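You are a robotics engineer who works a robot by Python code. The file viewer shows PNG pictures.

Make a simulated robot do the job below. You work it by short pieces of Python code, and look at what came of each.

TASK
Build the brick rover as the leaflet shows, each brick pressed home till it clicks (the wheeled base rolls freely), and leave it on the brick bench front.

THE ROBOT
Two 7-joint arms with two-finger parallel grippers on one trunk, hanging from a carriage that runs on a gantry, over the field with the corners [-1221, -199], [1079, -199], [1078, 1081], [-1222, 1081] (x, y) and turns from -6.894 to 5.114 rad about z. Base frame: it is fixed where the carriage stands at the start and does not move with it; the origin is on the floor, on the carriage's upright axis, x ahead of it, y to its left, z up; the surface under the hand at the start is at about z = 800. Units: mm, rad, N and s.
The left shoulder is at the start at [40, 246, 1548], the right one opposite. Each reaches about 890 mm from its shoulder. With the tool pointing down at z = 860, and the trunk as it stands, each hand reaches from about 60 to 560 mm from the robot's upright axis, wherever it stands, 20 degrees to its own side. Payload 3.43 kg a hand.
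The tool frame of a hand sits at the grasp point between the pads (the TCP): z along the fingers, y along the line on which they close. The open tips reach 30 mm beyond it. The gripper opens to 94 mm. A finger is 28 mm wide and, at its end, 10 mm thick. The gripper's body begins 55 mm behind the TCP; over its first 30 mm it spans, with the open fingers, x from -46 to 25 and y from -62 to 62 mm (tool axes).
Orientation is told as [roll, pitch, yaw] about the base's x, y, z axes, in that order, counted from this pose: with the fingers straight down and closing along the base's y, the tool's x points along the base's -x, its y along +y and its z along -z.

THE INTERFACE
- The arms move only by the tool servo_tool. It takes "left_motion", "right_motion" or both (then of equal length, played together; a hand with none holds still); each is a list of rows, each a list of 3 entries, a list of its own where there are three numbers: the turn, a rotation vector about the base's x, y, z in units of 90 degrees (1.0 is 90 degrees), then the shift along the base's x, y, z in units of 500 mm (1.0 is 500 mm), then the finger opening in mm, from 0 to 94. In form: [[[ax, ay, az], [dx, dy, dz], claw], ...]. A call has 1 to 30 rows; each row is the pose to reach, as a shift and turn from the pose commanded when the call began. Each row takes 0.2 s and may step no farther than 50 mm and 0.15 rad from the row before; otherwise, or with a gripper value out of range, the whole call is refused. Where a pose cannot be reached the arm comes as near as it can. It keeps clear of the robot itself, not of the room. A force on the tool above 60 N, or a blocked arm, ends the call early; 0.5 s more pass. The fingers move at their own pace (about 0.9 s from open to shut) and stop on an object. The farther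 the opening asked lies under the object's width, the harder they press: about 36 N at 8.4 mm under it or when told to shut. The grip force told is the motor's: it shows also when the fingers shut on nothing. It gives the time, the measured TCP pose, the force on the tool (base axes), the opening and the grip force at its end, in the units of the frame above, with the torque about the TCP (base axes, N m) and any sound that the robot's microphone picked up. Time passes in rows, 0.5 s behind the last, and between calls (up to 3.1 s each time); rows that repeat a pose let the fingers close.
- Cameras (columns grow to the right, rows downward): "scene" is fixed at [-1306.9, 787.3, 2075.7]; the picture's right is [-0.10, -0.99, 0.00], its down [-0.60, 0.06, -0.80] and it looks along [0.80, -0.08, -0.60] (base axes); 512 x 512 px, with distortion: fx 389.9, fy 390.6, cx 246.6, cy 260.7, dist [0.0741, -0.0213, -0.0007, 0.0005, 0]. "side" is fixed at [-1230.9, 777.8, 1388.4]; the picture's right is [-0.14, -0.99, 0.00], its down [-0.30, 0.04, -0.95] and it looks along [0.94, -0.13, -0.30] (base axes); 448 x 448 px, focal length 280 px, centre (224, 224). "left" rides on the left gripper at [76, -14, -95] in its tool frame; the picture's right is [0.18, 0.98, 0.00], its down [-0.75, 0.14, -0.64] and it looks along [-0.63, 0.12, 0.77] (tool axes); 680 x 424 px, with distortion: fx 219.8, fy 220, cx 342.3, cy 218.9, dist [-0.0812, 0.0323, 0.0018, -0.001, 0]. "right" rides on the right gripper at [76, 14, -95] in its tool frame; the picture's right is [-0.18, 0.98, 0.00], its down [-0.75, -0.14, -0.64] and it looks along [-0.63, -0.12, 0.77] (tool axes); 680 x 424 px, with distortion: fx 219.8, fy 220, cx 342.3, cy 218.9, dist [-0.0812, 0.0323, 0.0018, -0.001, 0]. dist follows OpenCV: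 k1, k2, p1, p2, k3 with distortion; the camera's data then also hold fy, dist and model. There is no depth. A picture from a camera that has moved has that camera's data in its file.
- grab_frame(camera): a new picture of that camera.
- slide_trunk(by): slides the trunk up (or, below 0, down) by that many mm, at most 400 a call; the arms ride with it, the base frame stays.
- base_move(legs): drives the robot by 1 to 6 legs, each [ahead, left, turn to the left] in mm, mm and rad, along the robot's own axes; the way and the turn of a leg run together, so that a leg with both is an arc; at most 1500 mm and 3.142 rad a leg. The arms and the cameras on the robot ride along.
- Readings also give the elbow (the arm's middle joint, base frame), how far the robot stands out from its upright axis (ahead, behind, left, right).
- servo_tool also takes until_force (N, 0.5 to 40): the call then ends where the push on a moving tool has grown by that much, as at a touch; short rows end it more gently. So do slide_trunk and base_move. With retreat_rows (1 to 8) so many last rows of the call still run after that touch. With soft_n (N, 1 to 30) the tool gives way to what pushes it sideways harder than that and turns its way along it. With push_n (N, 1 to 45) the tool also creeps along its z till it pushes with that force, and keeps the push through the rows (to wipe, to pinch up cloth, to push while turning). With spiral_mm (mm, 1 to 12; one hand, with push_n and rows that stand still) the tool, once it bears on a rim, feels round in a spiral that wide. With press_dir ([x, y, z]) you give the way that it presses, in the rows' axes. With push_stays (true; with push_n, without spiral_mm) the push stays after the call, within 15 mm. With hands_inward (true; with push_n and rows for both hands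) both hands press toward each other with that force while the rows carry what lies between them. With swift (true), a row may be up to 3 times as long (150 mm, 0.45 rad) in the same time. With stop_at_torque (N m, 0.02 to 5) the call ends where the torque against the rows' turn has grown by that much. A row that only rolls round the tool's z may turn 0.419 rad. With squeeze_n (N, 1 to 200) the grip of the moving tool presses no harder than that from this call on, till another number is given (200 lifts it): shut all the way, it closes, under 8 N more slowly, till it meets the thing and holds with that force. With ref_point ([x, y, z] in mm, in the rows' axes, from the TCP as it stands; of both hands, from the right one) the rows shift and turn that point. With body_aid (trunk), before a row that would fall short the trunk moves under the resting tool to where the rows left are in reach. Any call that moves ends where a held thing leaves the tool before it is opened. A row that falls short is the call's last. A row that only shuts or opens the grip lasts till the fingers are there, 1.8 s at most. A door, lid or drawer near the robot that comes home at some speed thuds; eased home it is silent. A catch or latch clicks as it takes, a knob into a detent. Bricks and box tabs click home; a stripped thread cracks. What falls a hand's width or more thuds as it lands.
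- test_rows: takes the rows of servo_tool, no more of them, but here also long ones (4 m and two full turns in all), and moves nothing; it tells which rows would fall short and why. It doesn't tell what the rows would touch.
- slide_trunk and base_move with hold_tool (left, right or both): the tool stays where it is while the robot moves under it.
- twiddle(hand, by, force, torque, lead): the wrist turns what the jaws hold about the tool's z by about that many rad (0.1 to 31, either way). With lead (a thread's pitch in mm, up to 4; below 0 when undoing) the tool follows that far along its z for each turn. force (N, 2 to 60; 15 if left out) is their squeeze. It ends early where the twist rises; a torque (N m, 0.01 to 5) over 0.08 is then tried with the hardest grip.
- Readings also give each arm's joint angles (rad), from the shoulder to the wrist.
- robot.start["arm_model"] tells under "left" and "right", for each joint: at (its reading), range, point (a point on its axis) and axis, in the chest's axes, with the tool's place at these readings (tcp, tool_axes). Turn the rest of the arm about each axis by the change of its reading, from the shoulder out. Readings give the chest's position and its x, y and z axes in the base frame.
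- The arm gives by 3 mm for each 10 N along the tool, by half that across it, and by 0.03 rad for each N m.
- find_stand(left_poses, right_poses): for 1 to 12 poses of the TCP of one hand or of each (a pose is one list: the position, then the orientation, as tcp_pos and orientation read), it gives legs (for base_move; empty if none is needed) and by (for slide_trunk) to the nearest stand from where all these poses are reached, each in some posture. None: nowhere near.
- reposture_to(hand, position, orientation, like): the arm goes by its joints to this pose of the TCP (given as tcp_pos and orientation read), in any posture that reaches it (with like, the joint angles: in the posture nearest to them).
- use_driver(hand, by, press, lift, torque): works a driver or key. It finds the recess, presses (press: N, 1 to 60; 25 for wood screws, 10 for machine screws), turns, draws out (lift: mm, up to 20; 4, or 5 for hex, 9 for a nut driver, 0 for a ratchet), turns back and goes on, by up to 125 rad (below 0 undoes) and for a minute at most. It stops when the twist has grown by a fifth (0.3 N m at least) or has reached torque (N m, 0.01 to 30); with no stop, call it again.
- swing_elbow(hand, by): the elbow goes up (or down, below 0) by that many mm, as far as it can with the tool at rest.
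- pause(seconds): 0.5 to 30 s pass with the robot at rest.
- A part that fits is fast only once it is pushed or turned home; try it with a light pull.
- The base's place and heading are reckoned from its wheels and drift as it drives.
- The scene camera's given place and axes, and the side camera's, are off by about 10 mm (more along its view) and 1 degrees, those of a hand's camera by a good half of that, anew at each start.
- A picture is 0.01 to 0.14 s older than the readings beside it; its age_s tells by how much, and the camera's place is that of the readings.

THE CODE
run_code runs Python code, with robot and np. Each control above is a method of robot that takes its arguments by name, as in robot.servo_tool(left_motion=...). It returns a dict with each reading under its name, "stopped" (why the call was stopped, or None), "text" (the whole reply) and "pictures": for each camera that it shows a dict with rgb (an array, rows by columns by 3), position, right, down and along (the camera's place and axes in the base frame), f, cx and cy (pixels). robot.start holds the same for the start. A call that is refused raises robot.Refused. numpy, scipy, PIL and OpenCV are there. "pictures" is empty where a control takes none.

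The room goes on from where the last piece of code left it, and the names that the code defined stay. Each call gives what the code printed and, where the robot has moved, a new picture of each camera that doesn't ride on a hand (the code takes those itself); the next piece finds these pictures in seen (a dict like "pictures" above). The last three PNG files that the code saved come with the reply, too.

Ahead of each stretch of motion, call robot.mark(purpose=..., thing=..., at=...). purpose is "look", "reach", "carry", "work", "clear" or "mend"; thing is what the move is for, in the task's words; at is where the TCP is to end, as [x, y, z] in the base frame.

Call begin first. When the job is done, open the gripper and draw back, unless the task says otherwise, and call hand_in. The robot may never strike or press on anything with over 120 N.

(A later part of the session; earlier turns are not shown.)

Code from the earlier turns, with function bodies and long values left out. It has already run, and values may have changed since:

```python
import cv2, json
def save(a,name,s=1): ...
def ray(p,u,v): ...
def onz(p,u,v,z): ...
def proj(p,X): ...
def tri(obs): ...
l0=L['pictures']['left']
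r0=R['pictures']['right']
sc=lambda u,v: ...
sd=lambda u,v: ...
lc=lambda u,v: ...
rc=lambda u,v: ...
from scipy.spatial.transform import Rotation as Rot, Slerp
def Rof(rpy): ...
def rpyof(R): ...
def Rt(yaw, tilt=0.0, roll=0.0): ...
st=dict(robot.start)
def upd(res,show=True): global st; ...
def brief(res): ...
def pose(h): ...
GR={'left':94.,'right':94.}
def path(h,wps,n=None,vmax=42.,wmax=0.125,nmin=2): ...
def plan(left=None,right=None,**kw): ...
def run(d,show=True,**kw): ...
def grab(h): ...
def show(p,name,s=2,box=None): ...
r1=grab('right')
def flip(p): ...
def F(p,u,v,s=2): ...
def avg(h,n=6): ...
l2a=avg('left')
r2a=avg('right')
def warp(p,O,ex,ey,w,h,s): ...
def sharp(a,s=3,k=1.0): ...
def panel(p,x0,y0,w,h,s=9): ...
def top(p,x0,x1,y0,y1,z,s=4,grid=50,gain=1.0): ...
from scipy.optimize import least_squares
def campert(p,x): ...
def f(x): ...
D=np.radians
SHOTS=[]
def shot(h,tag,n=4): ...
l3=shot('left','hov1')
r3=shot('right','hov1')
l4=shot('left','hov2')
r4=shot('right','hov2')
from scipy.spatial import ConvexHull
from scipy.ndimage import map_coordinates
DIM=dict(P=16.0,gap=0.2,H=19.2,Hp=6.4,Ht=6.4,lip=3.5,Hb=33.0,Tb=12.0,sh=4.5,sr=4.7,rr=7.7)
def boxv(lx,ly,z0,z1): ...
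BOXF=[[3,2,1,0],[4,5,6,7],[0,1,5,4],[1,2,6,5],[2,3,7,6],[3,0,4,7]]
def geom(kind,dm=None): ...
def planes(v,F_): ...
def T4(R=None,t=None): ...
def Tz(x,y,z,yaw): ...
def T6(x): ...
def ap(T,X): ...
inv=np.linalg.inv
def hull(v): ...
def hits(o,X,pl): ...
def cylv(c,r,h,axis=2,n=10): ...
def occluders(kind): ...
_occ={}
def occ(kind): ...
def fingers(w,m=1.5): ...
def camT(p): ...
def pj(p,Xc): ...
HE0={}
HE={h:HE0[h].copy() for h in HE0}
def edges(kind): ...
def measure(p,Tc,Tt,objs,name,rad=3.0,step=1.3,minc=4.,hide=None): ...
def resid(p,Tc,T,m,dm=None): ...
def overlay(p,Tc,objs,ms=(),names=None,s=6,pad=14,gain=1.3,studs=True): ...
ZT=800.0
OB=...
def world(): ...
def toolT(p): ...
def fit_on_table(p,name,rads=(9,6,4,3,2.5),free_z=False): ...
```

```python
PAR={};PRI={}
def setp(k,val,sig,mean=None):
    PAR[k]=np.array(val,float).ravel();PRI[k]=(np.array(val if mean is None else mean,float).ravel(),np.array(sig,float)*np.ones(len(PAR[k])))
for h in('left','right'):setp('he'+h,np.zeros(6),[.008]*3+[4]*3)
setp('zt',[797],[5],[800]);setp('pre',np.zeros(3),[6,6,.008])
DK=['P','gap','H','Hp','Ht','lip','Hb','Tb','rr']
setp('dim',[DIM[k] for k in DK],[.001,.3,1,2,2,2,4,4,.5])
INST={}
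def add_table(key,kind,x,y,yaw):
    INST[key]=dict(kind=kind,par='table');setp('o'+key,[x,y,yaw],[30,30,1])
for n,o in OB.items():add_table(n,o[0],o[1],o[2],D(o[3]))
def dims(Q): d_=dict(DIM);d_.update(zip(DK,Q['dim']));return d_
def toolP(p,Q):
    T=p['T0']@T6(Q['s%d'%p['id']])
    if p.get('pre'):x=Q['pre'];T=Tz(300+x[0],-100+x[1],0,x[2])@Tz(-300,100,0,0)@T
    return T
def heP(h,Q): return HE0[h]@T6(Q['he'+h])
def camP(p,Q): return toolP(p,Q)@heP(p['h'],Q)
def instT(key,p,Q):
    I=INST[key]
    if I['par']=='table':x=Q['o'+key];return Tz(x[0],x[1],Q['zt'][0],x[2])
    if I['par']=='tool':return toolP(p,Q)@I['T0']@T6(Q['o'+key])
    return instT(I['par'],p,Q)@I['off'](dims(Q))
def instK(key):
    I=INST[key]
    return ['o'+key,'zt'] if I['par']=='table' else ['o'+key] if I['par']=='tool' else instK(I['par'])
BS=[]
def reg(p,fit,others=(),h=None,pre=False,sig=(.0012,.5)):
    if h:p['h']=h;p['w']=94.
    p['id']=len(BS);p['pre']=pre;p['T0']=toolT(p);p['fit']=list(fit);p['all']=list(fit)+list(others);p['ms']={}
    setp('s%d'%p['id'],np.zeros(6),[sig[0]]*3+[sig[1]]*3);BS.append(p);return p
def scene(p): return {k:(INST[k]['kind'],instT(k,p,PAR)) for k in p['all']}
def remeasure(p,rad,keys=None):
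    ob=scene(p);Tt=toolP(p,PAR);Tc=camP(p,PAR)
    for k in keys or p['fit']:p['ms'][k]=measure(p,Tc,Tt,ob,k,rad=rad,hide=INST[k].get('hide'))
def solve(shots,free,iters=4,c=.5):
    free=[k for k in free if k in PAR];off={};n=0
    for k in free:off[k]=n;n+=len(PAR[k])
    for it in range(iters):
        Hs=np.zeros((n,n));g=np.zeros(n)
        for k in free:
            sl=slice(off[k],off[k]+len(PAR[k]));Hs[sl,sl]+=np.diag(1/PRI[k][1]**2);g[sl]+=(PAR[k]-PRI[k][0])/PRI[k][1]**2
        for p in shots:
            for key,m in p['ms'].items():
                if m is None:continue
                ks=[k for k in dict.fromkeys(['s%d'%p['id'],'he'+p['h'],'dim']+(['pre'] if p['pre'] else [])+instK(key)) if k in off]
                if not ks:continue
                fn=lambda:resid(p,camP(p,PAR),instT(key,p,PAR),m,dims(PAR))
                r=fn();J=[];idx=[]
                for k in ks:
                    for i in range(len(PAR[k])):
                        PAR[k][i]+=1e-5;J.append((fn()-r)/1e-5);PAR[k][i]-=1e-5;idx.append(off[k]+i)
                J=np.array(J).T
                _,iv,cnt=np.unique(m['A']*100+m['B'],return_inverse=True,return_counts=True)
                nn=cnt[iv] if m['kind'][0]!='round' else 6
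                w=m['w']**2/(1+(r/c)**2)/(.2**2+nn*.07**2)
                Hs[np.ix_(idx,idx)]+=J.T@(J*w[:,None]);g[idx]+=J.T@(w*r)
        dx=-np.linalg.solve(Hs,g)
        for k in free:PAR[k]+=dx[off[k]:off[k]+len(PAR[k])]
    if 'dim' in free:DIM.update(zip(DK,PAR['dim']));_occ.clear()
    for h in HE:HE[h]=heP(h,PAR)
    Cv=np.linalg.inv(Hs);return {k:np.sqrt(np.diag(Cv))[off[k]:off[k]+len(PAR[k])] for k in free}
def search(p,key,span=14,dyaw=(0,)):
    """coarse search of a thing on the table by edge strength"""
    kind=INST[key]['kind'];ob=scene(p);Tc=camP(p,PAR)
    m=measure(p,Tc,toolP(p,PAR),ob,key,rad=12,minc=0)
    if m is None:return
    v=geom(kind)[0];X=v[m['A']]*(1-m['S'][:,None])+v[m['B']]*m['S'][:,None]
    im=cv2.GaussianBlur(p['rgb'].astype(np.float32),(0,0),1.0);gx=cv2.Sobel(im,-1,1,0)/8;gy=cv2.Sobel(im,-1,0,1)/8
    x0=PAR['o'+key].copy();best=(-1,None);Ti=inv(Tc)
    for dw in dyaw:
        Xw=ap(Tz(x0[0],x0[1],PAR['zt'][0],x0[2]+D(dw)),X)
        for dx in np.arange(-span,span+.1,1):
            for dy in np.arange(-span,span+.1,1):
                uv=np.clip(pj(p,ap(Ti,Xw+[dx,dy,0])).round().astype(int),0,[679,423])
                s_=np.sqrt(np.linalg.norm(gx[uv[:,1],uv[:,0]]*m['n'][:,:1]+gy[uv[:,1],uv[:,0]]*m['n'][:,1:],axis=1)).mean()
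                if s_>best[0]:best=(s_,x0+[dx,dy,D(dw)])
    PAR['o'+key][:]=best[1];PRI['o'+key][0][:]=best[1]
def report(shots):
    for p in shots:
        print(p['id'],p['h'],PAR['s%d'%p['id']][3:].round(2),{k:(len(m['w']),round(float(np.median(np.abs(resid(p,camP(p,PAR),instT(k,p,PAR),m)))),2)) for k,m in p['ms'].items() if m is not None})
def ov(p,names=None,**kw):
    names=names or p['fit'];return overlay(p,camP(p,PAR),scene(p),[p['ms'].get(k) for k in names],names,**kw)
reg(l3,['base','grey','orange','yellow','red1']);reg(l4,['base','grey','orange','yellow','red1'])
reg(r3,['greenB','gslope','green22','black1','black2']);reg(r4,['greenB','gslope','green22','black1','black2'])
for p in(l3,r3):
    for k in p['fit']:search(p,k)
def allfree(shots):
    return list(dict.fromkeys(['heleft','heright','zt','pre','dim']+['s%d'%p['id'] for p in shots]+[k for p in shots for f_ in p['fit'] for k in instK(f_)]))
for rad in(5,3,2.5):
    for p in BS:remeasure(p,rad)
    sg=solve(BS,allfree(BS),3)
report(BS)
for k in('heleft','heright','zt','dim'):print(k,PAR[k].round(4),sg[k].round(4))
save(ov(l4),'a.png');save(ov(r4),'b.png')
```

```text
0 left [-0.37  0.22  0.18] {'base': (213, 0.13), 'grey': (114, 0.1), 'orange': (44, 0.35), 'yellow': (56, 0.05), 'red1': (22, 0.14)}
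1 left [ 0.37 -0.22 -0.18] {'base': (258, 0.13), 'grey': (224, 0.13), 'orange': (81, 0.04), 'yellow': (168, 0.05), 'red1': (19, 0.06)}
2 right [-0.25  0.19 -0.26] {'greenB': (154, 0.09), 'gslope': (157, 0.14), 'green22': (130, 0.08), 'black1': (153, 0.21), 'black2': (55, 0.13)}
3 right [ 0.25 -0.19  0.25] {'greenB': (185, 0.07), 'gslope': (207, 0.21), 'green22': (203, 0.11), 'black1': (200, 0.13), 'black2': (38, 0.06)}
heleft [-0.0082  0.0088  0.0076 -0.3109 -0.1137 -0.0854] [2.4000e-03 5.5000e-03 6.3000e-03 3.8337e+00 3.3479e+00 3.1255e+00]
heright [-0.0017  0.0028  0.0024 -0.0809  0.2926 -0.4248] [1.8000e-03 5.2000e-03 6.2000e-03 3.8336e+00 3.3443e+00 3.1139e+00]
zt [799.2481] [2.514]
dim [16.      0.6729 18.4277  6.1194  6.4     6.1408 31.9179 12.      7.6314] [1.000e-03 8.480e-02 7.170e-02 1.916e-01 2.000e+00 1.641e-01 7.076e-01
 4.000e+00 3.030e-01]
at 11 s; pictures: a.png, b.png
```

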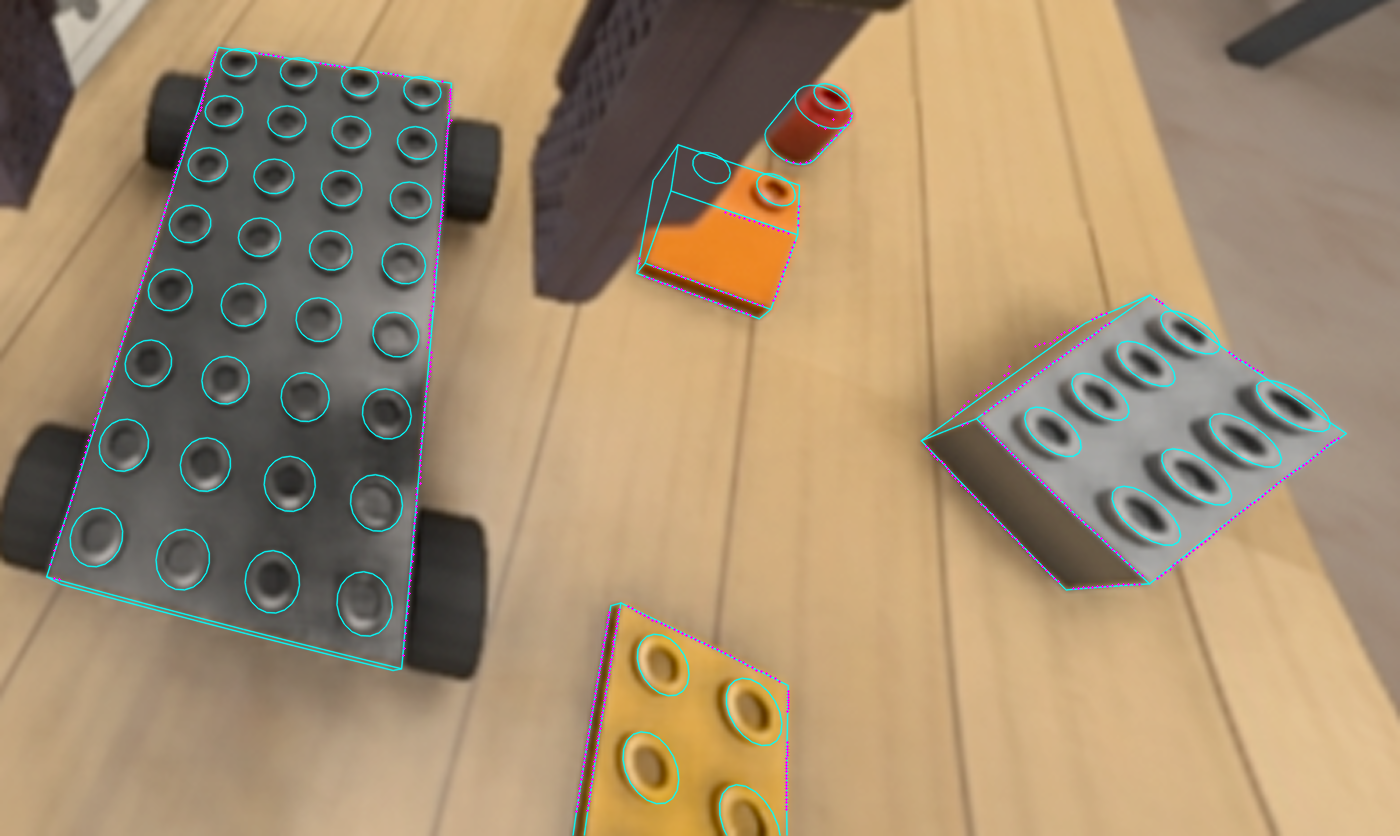

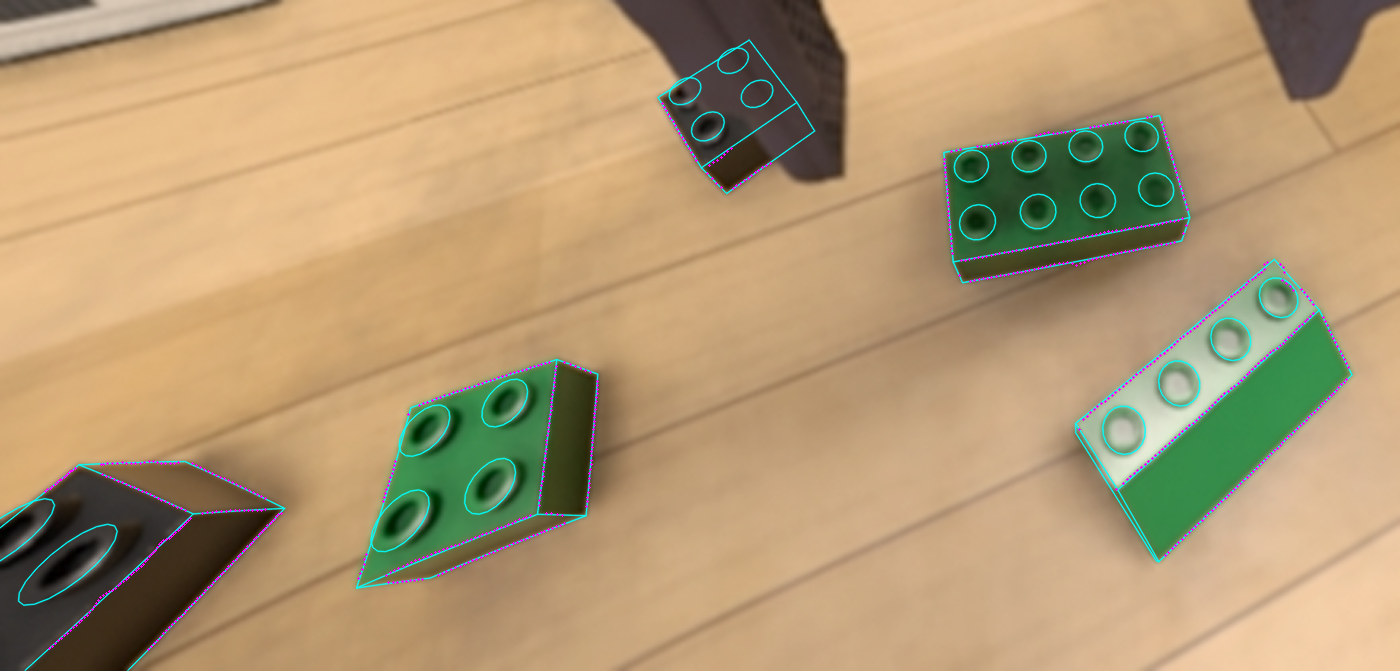

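```python
GAM=2.2
def prep(p,g=None):
    g=g or GAM
    a=(p['rgb'].astype(np.float32)/255)**g*255
    p['flt']=[cv2.GaussianBlur(a[...,c],(0,0),0.5) for c in range(3)]
for g in(1.0,1.6,2.2,2.8):
    for p in BS:prep(p,g)
    for rad in(2.5,2.5):
        for p in BS:remeasure(p,rad)
        sg=solve(BS,allfree(BS),2)
    rs=np.concatenate([resid(p,camP(p,PAR),instT(k,p,PAR),m)[m['w']>.5] for p in BS for k,m in p['ms'].items() if m is not None])
    print(g,PAR['dim'].round(2),PAR['zt'].round(1),len(rs),np.median(np.abs(rs)).round(3))
```

```text
1.0 [16.    0.68 18.43  6.12  6.4   6.15 31.88 12.    7.6 ] [799.3] 2433 0.101
1.6 [16.    0.63 18.84  6.48  6.4   6.73 31.72 12.    7.53] [799.5] 2340 0.086
2.2 [16.    0.61 19.15  6.74  6.4   7.33 32.08 12.    7.61] [799.7] 2118 0.094
2.8 [16.    0.54 19.46  7.01  6.4   7.83 33.21 12.    7.69] [799.6] 1930 0.113
at 11 s; pictures: none, as the robot has not moved
```

```python
GAM=2.0
for p in BS:prep(p)
reg(l0,['base','grey','orange','yellow','red1','red2'],h='left',pre=True,sig=(.0015,.7))
reg(r0,['base','grey','orange','yellow','red2','greenA'],h='right',pre=True,sig=(.0015,.7))
reg(r1,['base','grey','orange','yellow','red2','greenA','tile'],h='right',pre=True,sig=(.0015,.7))
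reg(l2a,['base'],h='left',sig=(.0015,.7));reg(r2a,['wplate'],h='right',sig=(.0015,.7))
for p in BS[4:]:prep(p)
PAR['pre'][:]=[5,5,0]
search(r2a,'wplate',dyaw=(-4,0,4))
for rad in(8,5,3):
    for p in(l0,r0,r1):remeasure(p,rad,['base','grey','orange','yellow'])
    solve([l0,r0,r1],['pre']+['s%d'%p['id'] for p in(l0,r0,r1)],3,c=rad/3)
search(r1,'greenA',dyaw=(-4,0,4));search(r1,'tile',dyaw=(-4,0,4));search(r1,'red2')
for rad in(5,3,2.5,2.5):
    for p in BS:remeasure(p,rad)
    sg=solve(BS,allfree(BS),3)
report(BS)
for k in('heleft','heright','zt','pre','dim'):print(k,PAR[k].round(4),sg[k].round(4))
for k in INST:print(k,PAR['o'+k][:2].round(1),np.degrees(PAR['o'+k][2]).round(1))
save(ov(r1),'a.png');save(ov(l0),'b.png');save(ov(l2a),'c.png')
```

```text
0 left [-0.23  0.35  0.25] {'base': (210, 0.17), 'grey': (116, 0.09), 'orange': (71, 0.11), 'yellow': (56, 0.06)}
1 left [ 0.28 -0.36 -0.03] {'base': (251, 0.17), 'grey': (222, 0.1), 'orange': (58, 0.09), 'yellow': (169, 0.08)}
2 right [-0.06 -0.04  0.27] {'greenB': (156, 0.12), 'gslope': (161, 0.32), 'green22': (137, 0.06), 'black1': (117, 0.05), 'black2': (40, 0.05)}
3 right [0.07 0.04 0.29] {'greenB': (170, 0.1), 'gslope': (209, 0.38), 'green22': (205, 0.06), 'black1': (142, 0.08), 'black2': (12, 0.04)}
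4 left [-0.22  0.12 -0.56] {'base': (213, 0.13), 'grey': (81, 0.17), 'orange': (73, 0.1), 'yellow': (8, 0.32), 'red1': (34, 0.25), 'red2': (30, 0.2)}
5 right [-0.   -0.03 -0.04] {'base': (55, 0.12), 'grey': (163, 0.13), 'orange': (89, 0.08), 'yellow': (38, 0.16), 'red2': (37, 0.25), 'greenA': (37, 0.27)}
6 right [-0.06 -0.08 -0.94] {'base': (61, 0.06), 'grey': (107, 0.1), 'orange': (60, 0.1), 'yellow': (49, 0.13), 'red2': (32, 0.23), 'greenA': (55, 0.13), 'tile': (9, 0.06)}
7 left [ 0.   -0.02  0.1 ] {'base': (110, 0.09)}
8 right [-0.04  0.   -0.12] {'wplate': (112, 0.13)}
heleft [-0.0071  0.0054  0.0043  1.8047  4.1575  2.5546] [0.0016 0.002  0.0022 0.9768 1.5517 1.4568]
heright [-6.2000e-03  1.2300e-02 -1.0000e-03 -2.6968e+00  2.8320e+00  2.1188e+00] [1.3000e-03 2.0000e-03 1.9000e-03 1.2831e+00 2.0682e+00 1.3098e+00]
zt [799.8144] [1.9382]
pre [-2.7622e+00  9.3520e-01  2.0000e-04] [1.8626e+00 1.8042e+00 1.8000e-03]
dim [16.      0.5595 19.0473  6.5761  6.3603  7.3197 31.7431  9.1867  7.7136] [1.0000e-03 5.4700e-02 6.0100e-02 1.1900e-01 1.9934e+00 1.1530e-01
 1.5460e-01 7.8330e-01 9.0600e-02]
base [ 513.1 -184.3] 14.9
grey [455.2  -6.9] -37.7
orange [441.  -92.5] 1.8
yellow [566.6 -82. ] 1.2
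red1 [393.5 -72.5] -35.8
red2 [586.1  -2.1] -31.5
greenA [ 667.7 -110.3] 67.2
tile [ 725.  -144.3] 3.9
greenB [-154.7  -96.9] 78.5
gslope [-170.1  -34.4] 103.4
green22 [ -7.1 -85.3] -3.0
black1 [ 64.5 -96.6] -40.7
black2 [ -69.3 -159.4] 21.5
wplate [ -19.9 -264.7] -50.8
wbrick [40. -8.] 0.0
at 11 s; pictures: a.png, b.png, c.png
```

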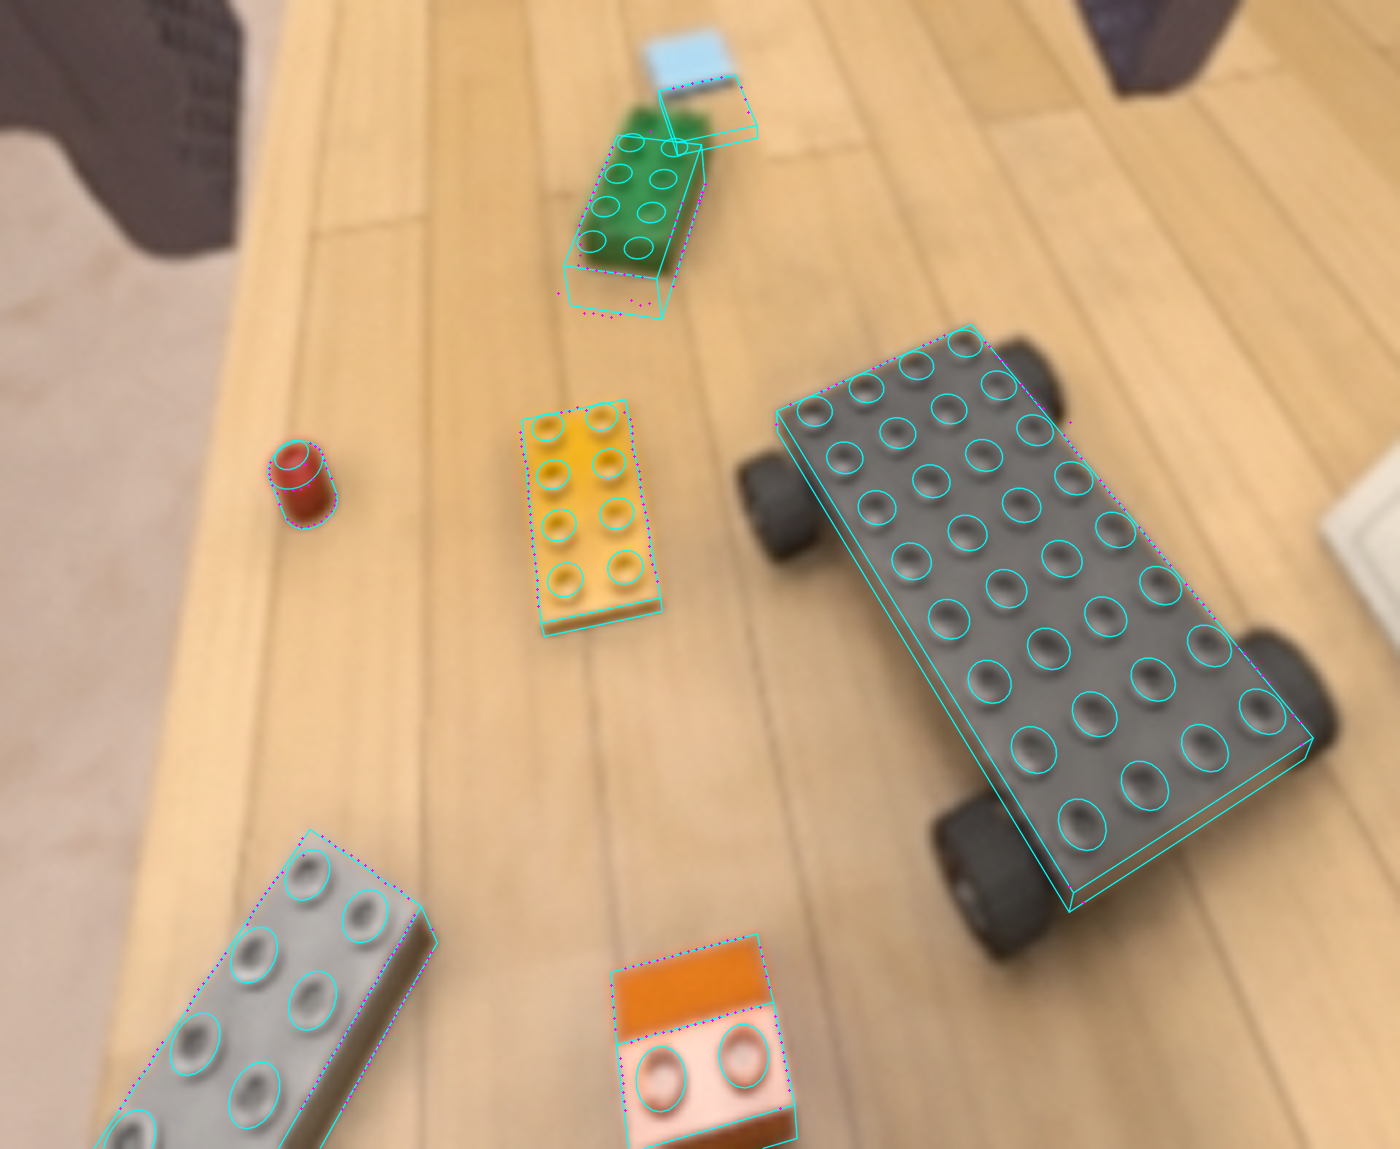

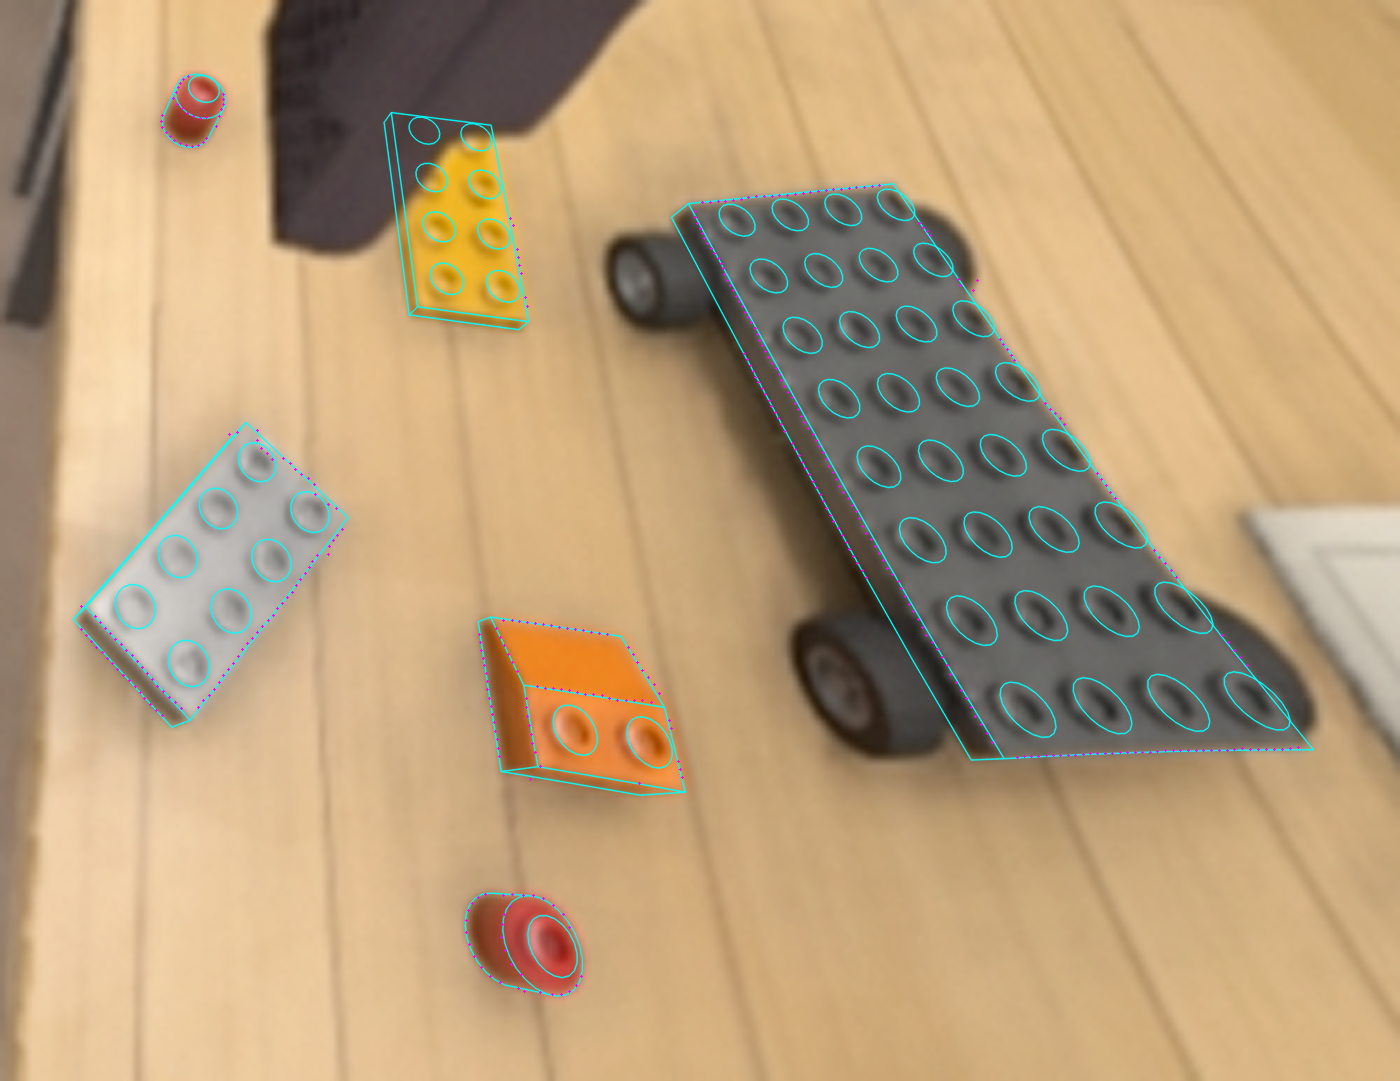

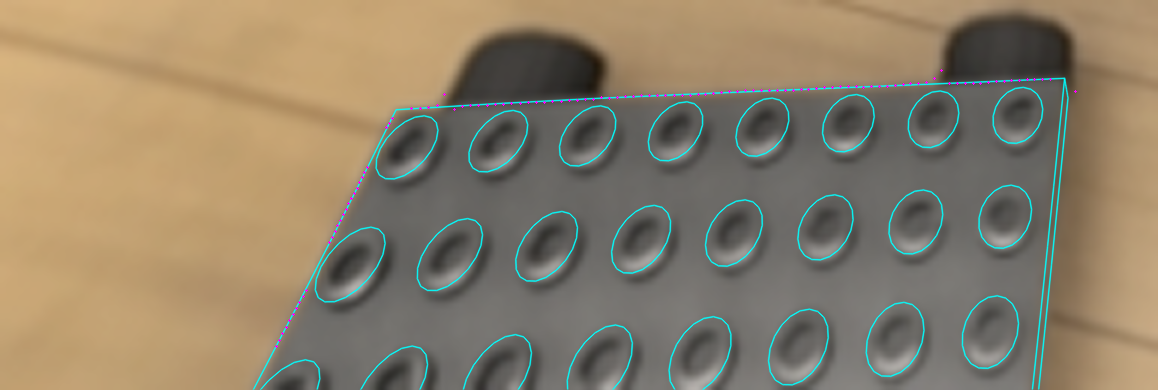

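```python
DIM['sx']=0.;DIM['sh']=3.8
DK=['P','gap','H','Hp','Ht','lip','Hb','Tb','rr','sx']
setp('dim',[DIM[k] for k in DK],[.001,.3,.1,.3,.3,2,4,4,.5,1],[16,.4,19.2,6.4,6.4,6.4,32,10,7.7,0])
PAR['ogreenA'][:]=[688,-118,D(67)];PAR['otile'][:]=[760,-143,0]
search(r1,'greenA',span=8,dyaw=(-4,0,4));search(r1,'tile',span=12,dyaw=(-4,0,4))
def measure_w(m):return m
for rad in(3,2.5,2.5):
    for p in BS:remeasure(p,rad)
    sg=solve(BS,allfree(BS),3)
report(BS)
for k in('heleft','heright','zt','pre','dim'):print(k,PAR[k].round(4),sg[k].round(4))
for k in INST:print(k,PAR['o'+k][:2].round(1),np.degrees(PAR['o'+k][2]).round(1))
save(ov(r1,['greenA','tile'],s=10),'a.png');save(ov(r4,['gslope','greenB'],s=8),'b.png')
# finger outline against the fitted mount
def fing_ov(p,s=5):
    Tct=inv(heP(p['h'],PAR));a=cv2.resize((255*(p['rgb'][120:280,170:520]/255.)**(1/1.8)).astype(np.uint8),None,fx=4,fy=4,interpolation=cv2.INTER_CUBIC)
    for s_ in(-1,1):
        for x0 in(14,7,0,-7,-14):
            for z in(30,20,10,0):
                q=(pj(p,ap(Tct,np.array([[x0,s_*p['w']/2,z]])))[0]-[170,120]+.5)*4-.5
                cv2.circle(a,(int(round(q[0])),int(round(q[1]))),2,(0,255,255),-1)
    return np.ascontiguousarray(a[::-1,::-1])
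save(np.vstack([fing_ov(l4),fing_ov(r4)]),'c.png')
```

```text
0 left [-0.26  0.35  0.27] {'base': (215, 0.15), 'grey': (118, 0.1), 'orange': (74, 0.12), 'yellow': (56, 0.06)}
1 left [ 0.29 -0.35 -0.02] {'base': (253, 0.18), 'grey': (222, 0.09), 'orange': (59, 0.04), 'yellow': (177, 0.06)}
2 right [-0.08  0.02  0.32] {'greenB': (156, 0.13), 'gslope': (159, 0.16), 'green22': (140, 0.07), 'black1': (121, 0.06), 'black2': (43, 0.06)}
3 right [ 0.08 -0.02  0.38] {'greenB': (178, 0.11), 'gslope': (207, 0.16), 'green22': (206, 0.06), 'black1': (143, 0.11), 'black2': (16, 0.03)}
4 left [-0.22  0.1  -0.59] {'base': (215, 0.14), 'grey': (82, 0.17), 'orange': (73, 0.15), 'yellow': (9, 0.34), 'red1': (36, 0.13), 'red2': (30, 0.14)}
5 right [ 0.14 -0.12 -0.45] {'base': (73, 0.11), 'grey': (165, 0.13), 'orange': (92, 0.1), 'yellow': (40, 0.2), 'red2': (37, 0.24), 'greenA': (30, 0.2)}
6 right [-0.22  0.03 -0.95] {'base': (67, 0.08), 'grey': (118, 0.11), 'orange': (62, 0.12), 'yellow': (49, 0.12), 'red2': (31, 0.16), 'greenA': (51, 0.08), 'tile': (7, 0.03)}
7 left [ 0.04 -0.01  0.1 ] {'base': (117, 0.09)}
8 right [0.01 0.   0.01] {'wplate': (116, 0.17)}
heleft [-0.0068  0.0047  0.0048  2.1123  3.6972  3.0214] [0.0016 0.002  0.0022 0.9738 1.5427 1.4509]
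heright [-5.6000e-03  1.0400e-02 -7.0000e-04 -2.3702e+00  2.1590e+00  1.8027e+00] [1.3000e-03 2.0000e-03 1.9000e-03 1.2683e+00 2.0603e+00 1.3032e+00]
zt [799.2894] [1.927]
pre [-2.1479e+00  5.0530e-01  2.0000e-04] [1.8510e+00 1.8005e+00 1.8000e-03]
dim [16.      0.5912 19.0995  6.531   6.4     7.2389 31.6701  9.0875  7.7667
 -0.382 ] [0.001  0.053  0.051  0.1115 0.3    0.1142 0.1471 0.7852 0.3384 0.0457]
base [ 513.4 -184.4] 14.8
grey [455.6  -7. ] -37.7
orange [441.3 -92.6] 1.7
yellow [566.9 -82.2] 1.1
red1 [393.9 -72.5] -50.2
red2 [586.5  -2.4] 6.4
greenA [ 682.7 -117. ] 66.5
tile [ 755.8 -142.6] 4.3
greenB [-154.5  -96. ] 78.5
gslope [-170.   -33.4] 103.3
green22 [ -6.9 -84.6] -3.0
black1 [ 64.7 -96. ] -40.8
black2 [ -69.1 -158.6] 21.5
wplate [ -19.9 -263.5] -50.8
wbrick [40. -8.] 0.0
at 11 s; pictures: a.png, b.png, c.png
```

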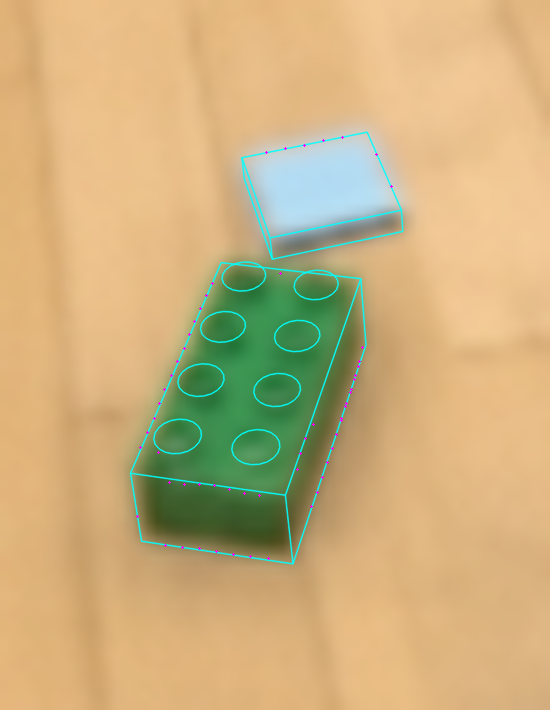

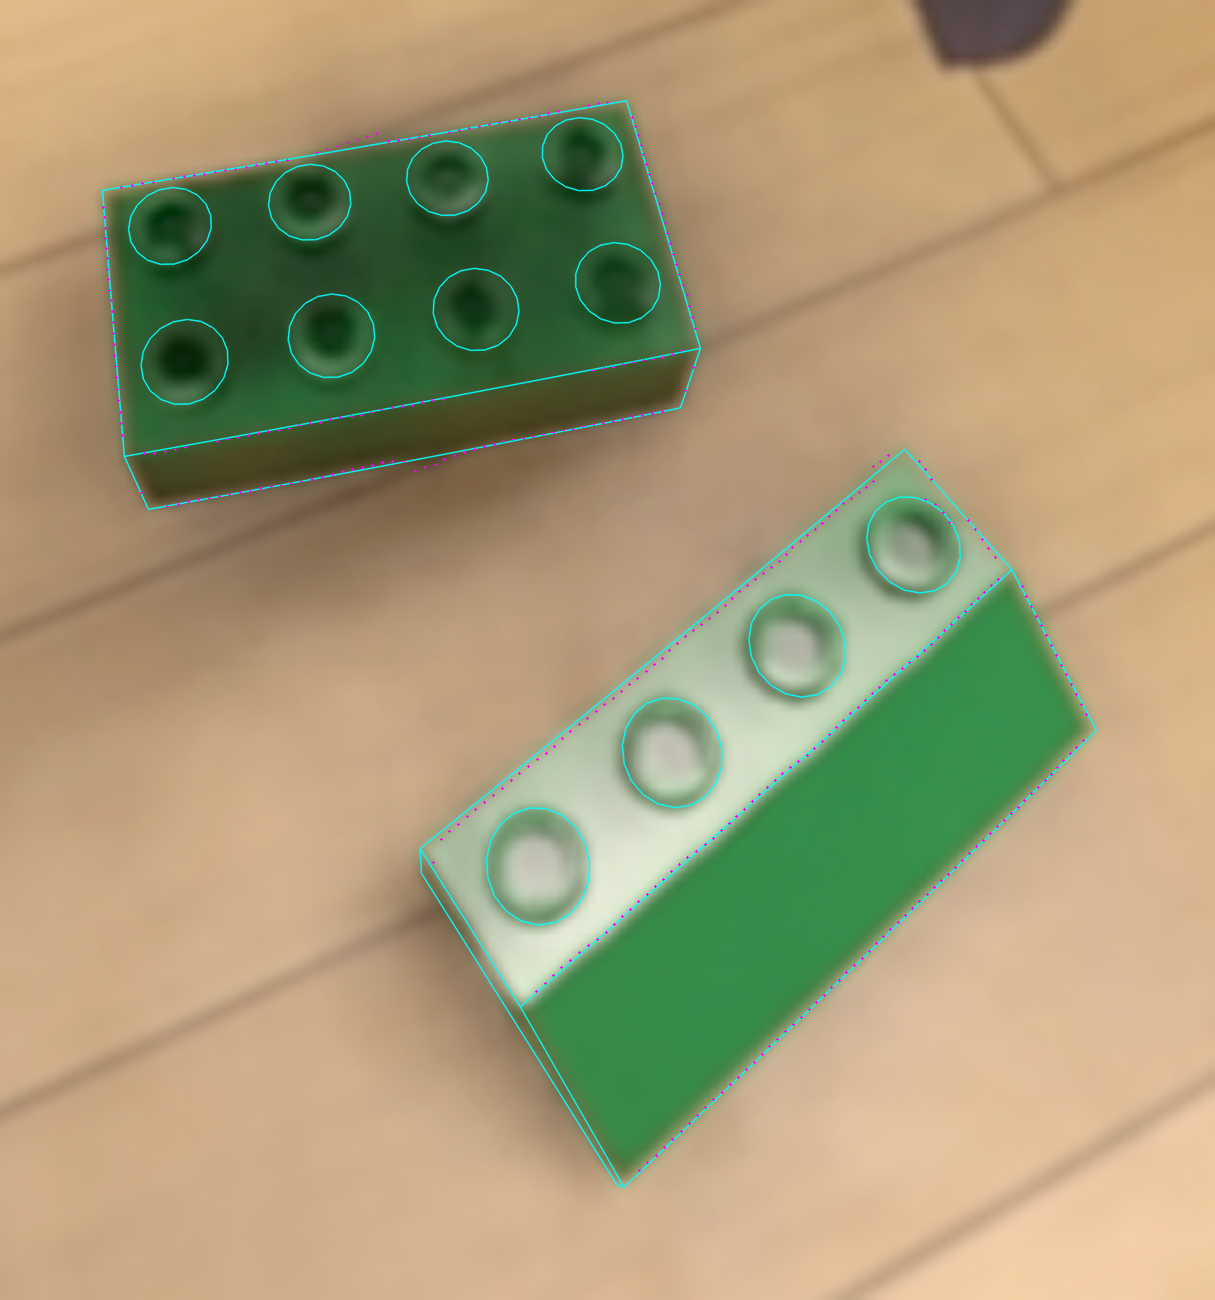

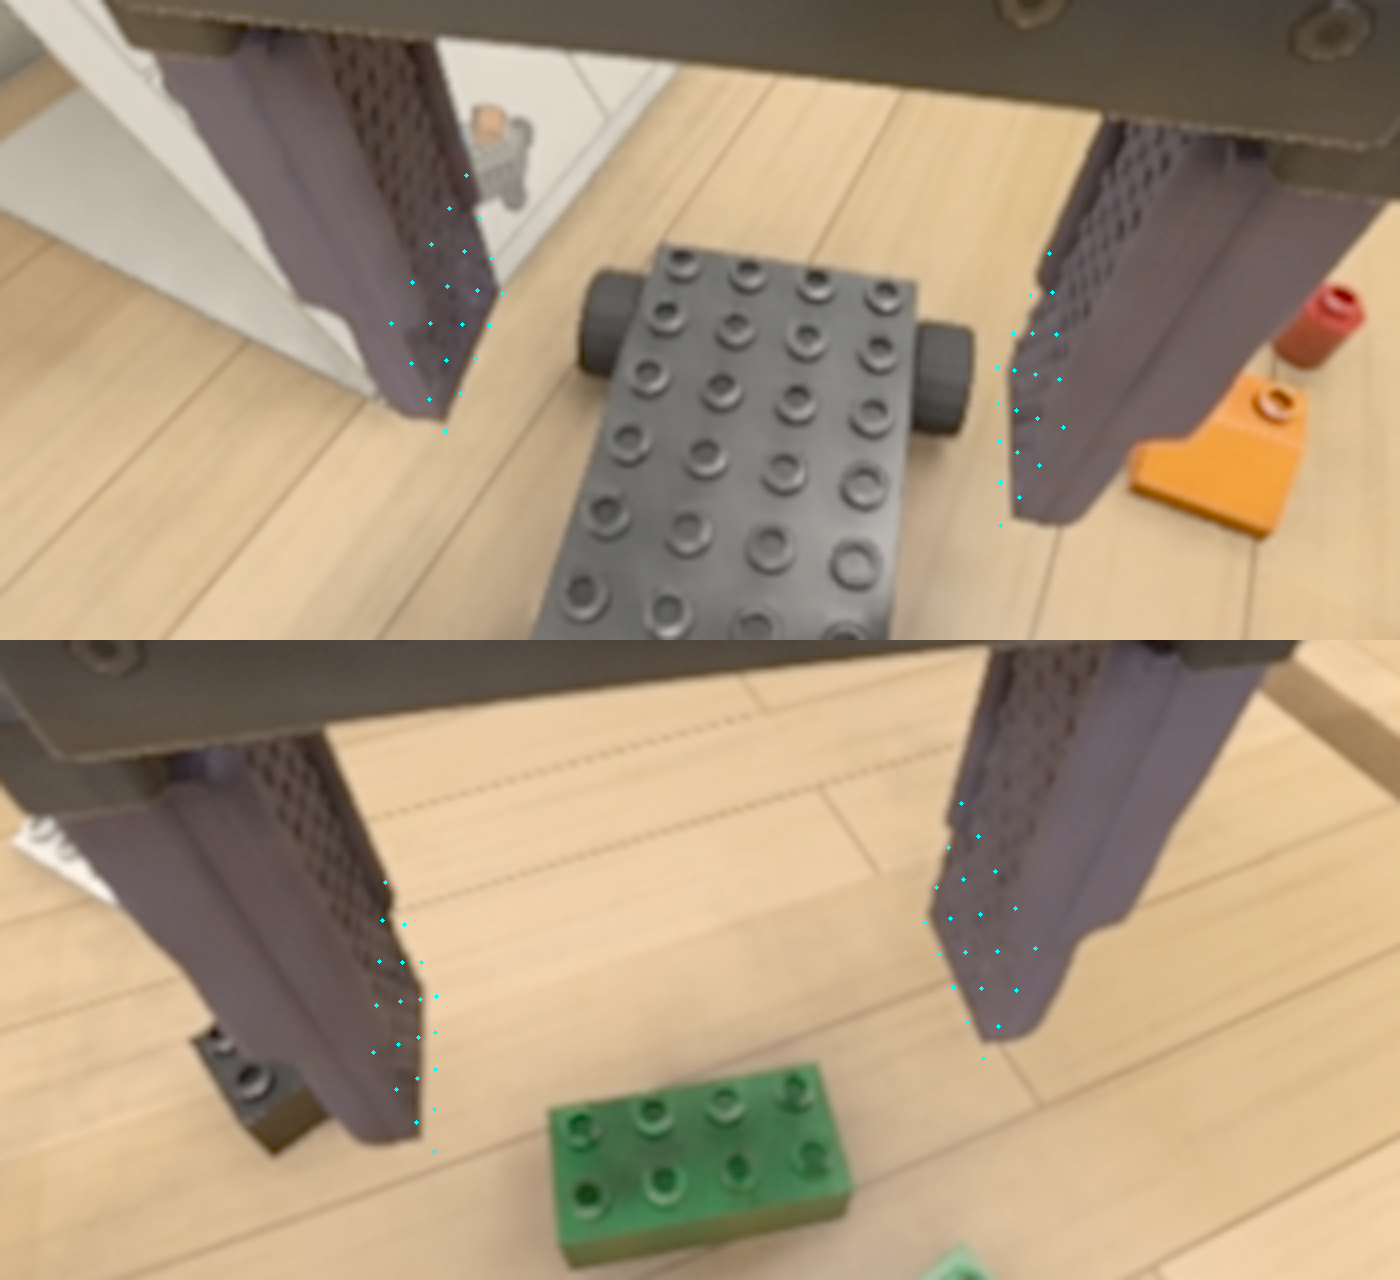

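```python
EXTRA=[]
setp('fing',[0.5,30,14],[1,.5,.3])
def unflip(u,v): return np.array([170+(1399-u+.5)/4-.5,120+(639-v+.5)/4-.5])
def add_tips(p,pts):
    uv=np.array([unflip(*q) for q in pts])
    def fn():
        e,z,hw=PAR['fing'];y=p['w']/2+e
        X=np.array([[hw,y,z],[-hw,y,z],[hw,-y,z],[-hw,-y,z]])
        return (pj(p,ap(inv(heP(p['h'],PAR)),X))-uv).ravel()/0.6
    EXTRA.append((['he'+p['h'],'fing'],fn));return fn
f1=add_tips(l4,[(446,420),(498,288),(1012,517),(1007,368)]);f2=add_tips(r4,[(421,498),(423,350),(984,401),(929,276)])
print(f1().round(1),f2().round(1))
def solve(shots,free,iters=4,c=.5):
    free=[k for k in dict.fromkeys(free) if k in PAR];off={};n=0
    for k in free:off[k]=n;n+=len(PAR[k])
    def jac(ks,fn):
        r=fn();J=[];idx=[]
        for k in ks:
            for i in range(len(PAR[k])):
                PAR[k][i]+=1e-5;J.append((fn()-r)/1e-5);PAR[k][i]-=1e-5;idx.append(off[k]+i)
        return r,np.array(J).T,idx
    for it in range(iters):
        Hs=np.zeros((n,n));g=np.zeros(n)
        for k in free:
            sl=slice(off[k],off[k]+len(PAR[k]));Hs[sl,sl]+=np.diag(1/PRI[k][1]**2);g[sl]+=(PAR[k]-PRI[k][0])/PRI[k][1]**2
        for ks,fn in EXTRA:
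            ks=[k for k in ks if k in off]
            if ks:r,J,idx=jac(ks,fn);Hs[np.ix_(idx,idx)]+=J.T@J;g[idx]+=J.T@r
        for p in shots:
            for key,m in p['ms'].items():
                if m is None:continue
                ks=[k for k in dict.fromkeys(['s%d'%p['id'],'he'+p['h'],'dim']+(['pre'] if p['pre'] else [])+instK(key)) if k in off]
                if not ks:continue
                r,J,idx=jac(ks,lambda:resid(p,camP(p,PAR),instT(key,p,PAR),m,dims(PAR)))
                _,iv,cnt=np.unique(m['A']*100+m['B'],return_inverse=True,return_counts=True)
                nn=cnt[iv] if m['kind'][0]!='round' else 6
                w=m['w']**2/(1+(r/c)**2)/(.2**2+nn*.1**2)
                Hs[np.ix_(idx,idx)]+=J.T@(J*w[:,None]);g[idx]+=J.T@(w*r)
        dx=-np.linalg.solve(Hs,g)
        for k in free:PAR[k]+=dx[off[k]:off[k]+len(PAR[k])]
    if 'dim' in free:DIM.update(zip(DK,PAR['dim']));_occ.clear()
    for h in HE:HE[h]=heP(h,PAR)
    Cv=np.linalg.inv(Hs);return {k:np.sqrt(np.diag(Cv))[off[k]:off[k]+len(PAR[k])] for k in free}
def fingers(w,m=1.5):
    out=[]
    for s_ in(-1,1):
        v=[[x*(14+m),s_*y,z] for x in(-1,1) for y0,y1,z in((0,23,-55),(0,19,5),(0,10,30+m)) for y in (w/2+y0-m*0.3,w/2+y1+m)]
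        out.append(hull(np.array(v,float)))
    out.append(hull(np.array([[x,y,z] for x in(-46,27) for y in(-64,64) for z in(-90,-53)],float)))
    return out
sg=solve(BS,allfree(BS)+['fing'],3)
print(f1().round(1),f2().round(1))
for k in('heleft','heright','zt','pre','dim','fing'):print(k,PAR[k].round(4),sg[k].round(4))
for k in INST:print(k,PAR['o'+k][:2].round(1),np.degrees(PAR['o'+k][2]).round(1))
```

```text
[ 1.7 -4.3 -0.5 -1.9  3.4 -3.6  2.8  0.3] [-4.  -5.6 -4.2 -2.8 -0.7 -7.1  0.4 -2.5]
[ 1.3 -0.4  0.  -0.5 -0.3  0.1 -0.5  1.2] [-0.3  0.1 -0.9 -0.1  0.3 -1.1  0.4  0.6]
heleft [-0.0071  0.0042  0.0048  2.7959  2.6617  3.4227] [0.0017 0.0018 0.0017 0.3267 0.4367 0.9639]
heright [-5.8000e-03  1.0000e-02  1.0000e-04 -3.0914e+00  4.5090e-01  1.8573e+00] [0.0014 0.0017 0.0016 0.3113 0.42   1.0164]
zt [798.0476] [0.9261]
pre [-6.285e-01  4.210e-01  5.000e-04] [1.18   0.7727 0.0018]
dim [16.      0.5546 19.1128  6.4938  6.4001  7.2435 31.6903  9.0461  7.7272
 -0.3569] [1.0000e-03 5.7700e-02 6.0100e-02 1.3780e-01 3.0000e-01 1.4520e-01
 1.7560e-01 1.0399e+00 3.3650e-01 6.1000e-02]
fing [ 1.0693 30.0088 13.4238] [0.3256 0.4871 0.1561]
base [ 514.  -184.7] 14.8
grey [456.2  -7.1] -37.7
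orange [441.9 -92.8] 1.7
yellow [567.6 -82.5] 1.1
red1 [394.5 -72.6] -48.0
red2 [587.2  -2.6] 5.0
greenA [ 683.4 -117.3] 66.4
tile [ 756.5 -143. ] 4.3
greenB [-154.7  -94.7] 78.4
gslope [-170.2  -32. ] 103.2
green22 [ -6.9 -83.4] -3.1
black1 [ 64.7 -94.8] -40.8
black2 [ -69.3 -157.4] 21.5
wplate [ -20.3 -262.5] -50.8
wbrick [40. -8.] 0.0
at 11 s; pictures: none, as the robot has not moved
```

```python
EST={'left':toolP(l4,PAR),'right':toolP(r4,PAR)}
def readT(h): return T4(Rof(st[h+'_orientation']),st[h+'_tcp_pos'])
def pose(h): return EST[h][:3,3].copy(),EST[h][:3,:3].copy()
def blend(A,B,k):
    rv=Rot.from_matrix(B[:3,:3]@A[:3,:3].T).as_rotvec()
    return T4(Rot.from_rotvec(rv*k).as_matrix()@A[:3,:3],A[:3,3]*(1-k)+B[:3,3]*k)
def run(d,show=True,**kw):
    res=robot.servo_tool(**d,**kw);upd(res,show)
    for h in('left','right'):
        if h+'_motion' in d:
            row=d[h+'_motion'][-1];GR[h]=row[2]
            pr=T4(Rot.from_rotvec(np.array(row[0])*np.pi/2).as_matrix()@EST[h][:3,:3],EST[h][:3,3]+np.array(row[1])*500)
            dv=readT(h)[:3,3]-pr[:3,3]
            if res['stopped'] or 'push_n' in kw or 'soft_n' in kw or np.abs(dv).max()>2.5:EST[h]=readT(h)
            else:EST[h]=blend(pr,readT(h),.25)
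            if show:print('   ',h,'read - planned',dv.round(1))
    return res
def shot(h,tag,n=4):
    p=avg(h,n);p['h']=h;p['tag']=tag;Tr=readT(h);p['tcp']=Tr[:3,3];p['Rt']=Tr[:3,:3];p['w']=st[h+'_grip_width'];p['q']=st[h+'_joint angles'];p['est']=EST[h].copy()
    prep(p);SHOTS.append(p);return p
def hold(d,h,grip,n=1):
    """append rows that keep the pose and only set the fingers"""
    for k in list(d):
        r=d[k][-1]
        d[k]=d[k]+[[r[0],r[1],grip if k.startswith(h) else r[2]] for i in range(n)]
    return d
x,y,w=PAR['obase'];zt=PAR['zt'][0]
robot.mark(purpose='reach',thing='the wheeled base',at=[float(x),float(y),846])
d=hold(plan(left=[([x,y,846],Rt(w-np.pi),80)],vmax=20),'left',50)
print(len(d['left_motion']))
res=run(d)
l5=shot('left','base gripped')
save(flip(l5),'l.png',2)
```

```text
6
t 13.3 stopped: None
  left [513.5, -185.3, 845.6] [0.0, 0.0, -2.884] F [0.7, -0.4, -0.7] T [0.02, 0.06, 0.02] w 62.4 g 36.0
  right [-155.2, -91.4, 906.8] [0.0, -0.001, -1.78] F [-0.2, 0.2, 0.0] T [-0.01, 0.03, 0.01] w 86.6 g 0.1
   left joints allow a turn about the tool's z of [4.363, -2.618]
    left read - planned [-0.5 -0.6 -0.4]
at 14 s; pictures: scene, side, l.png
```

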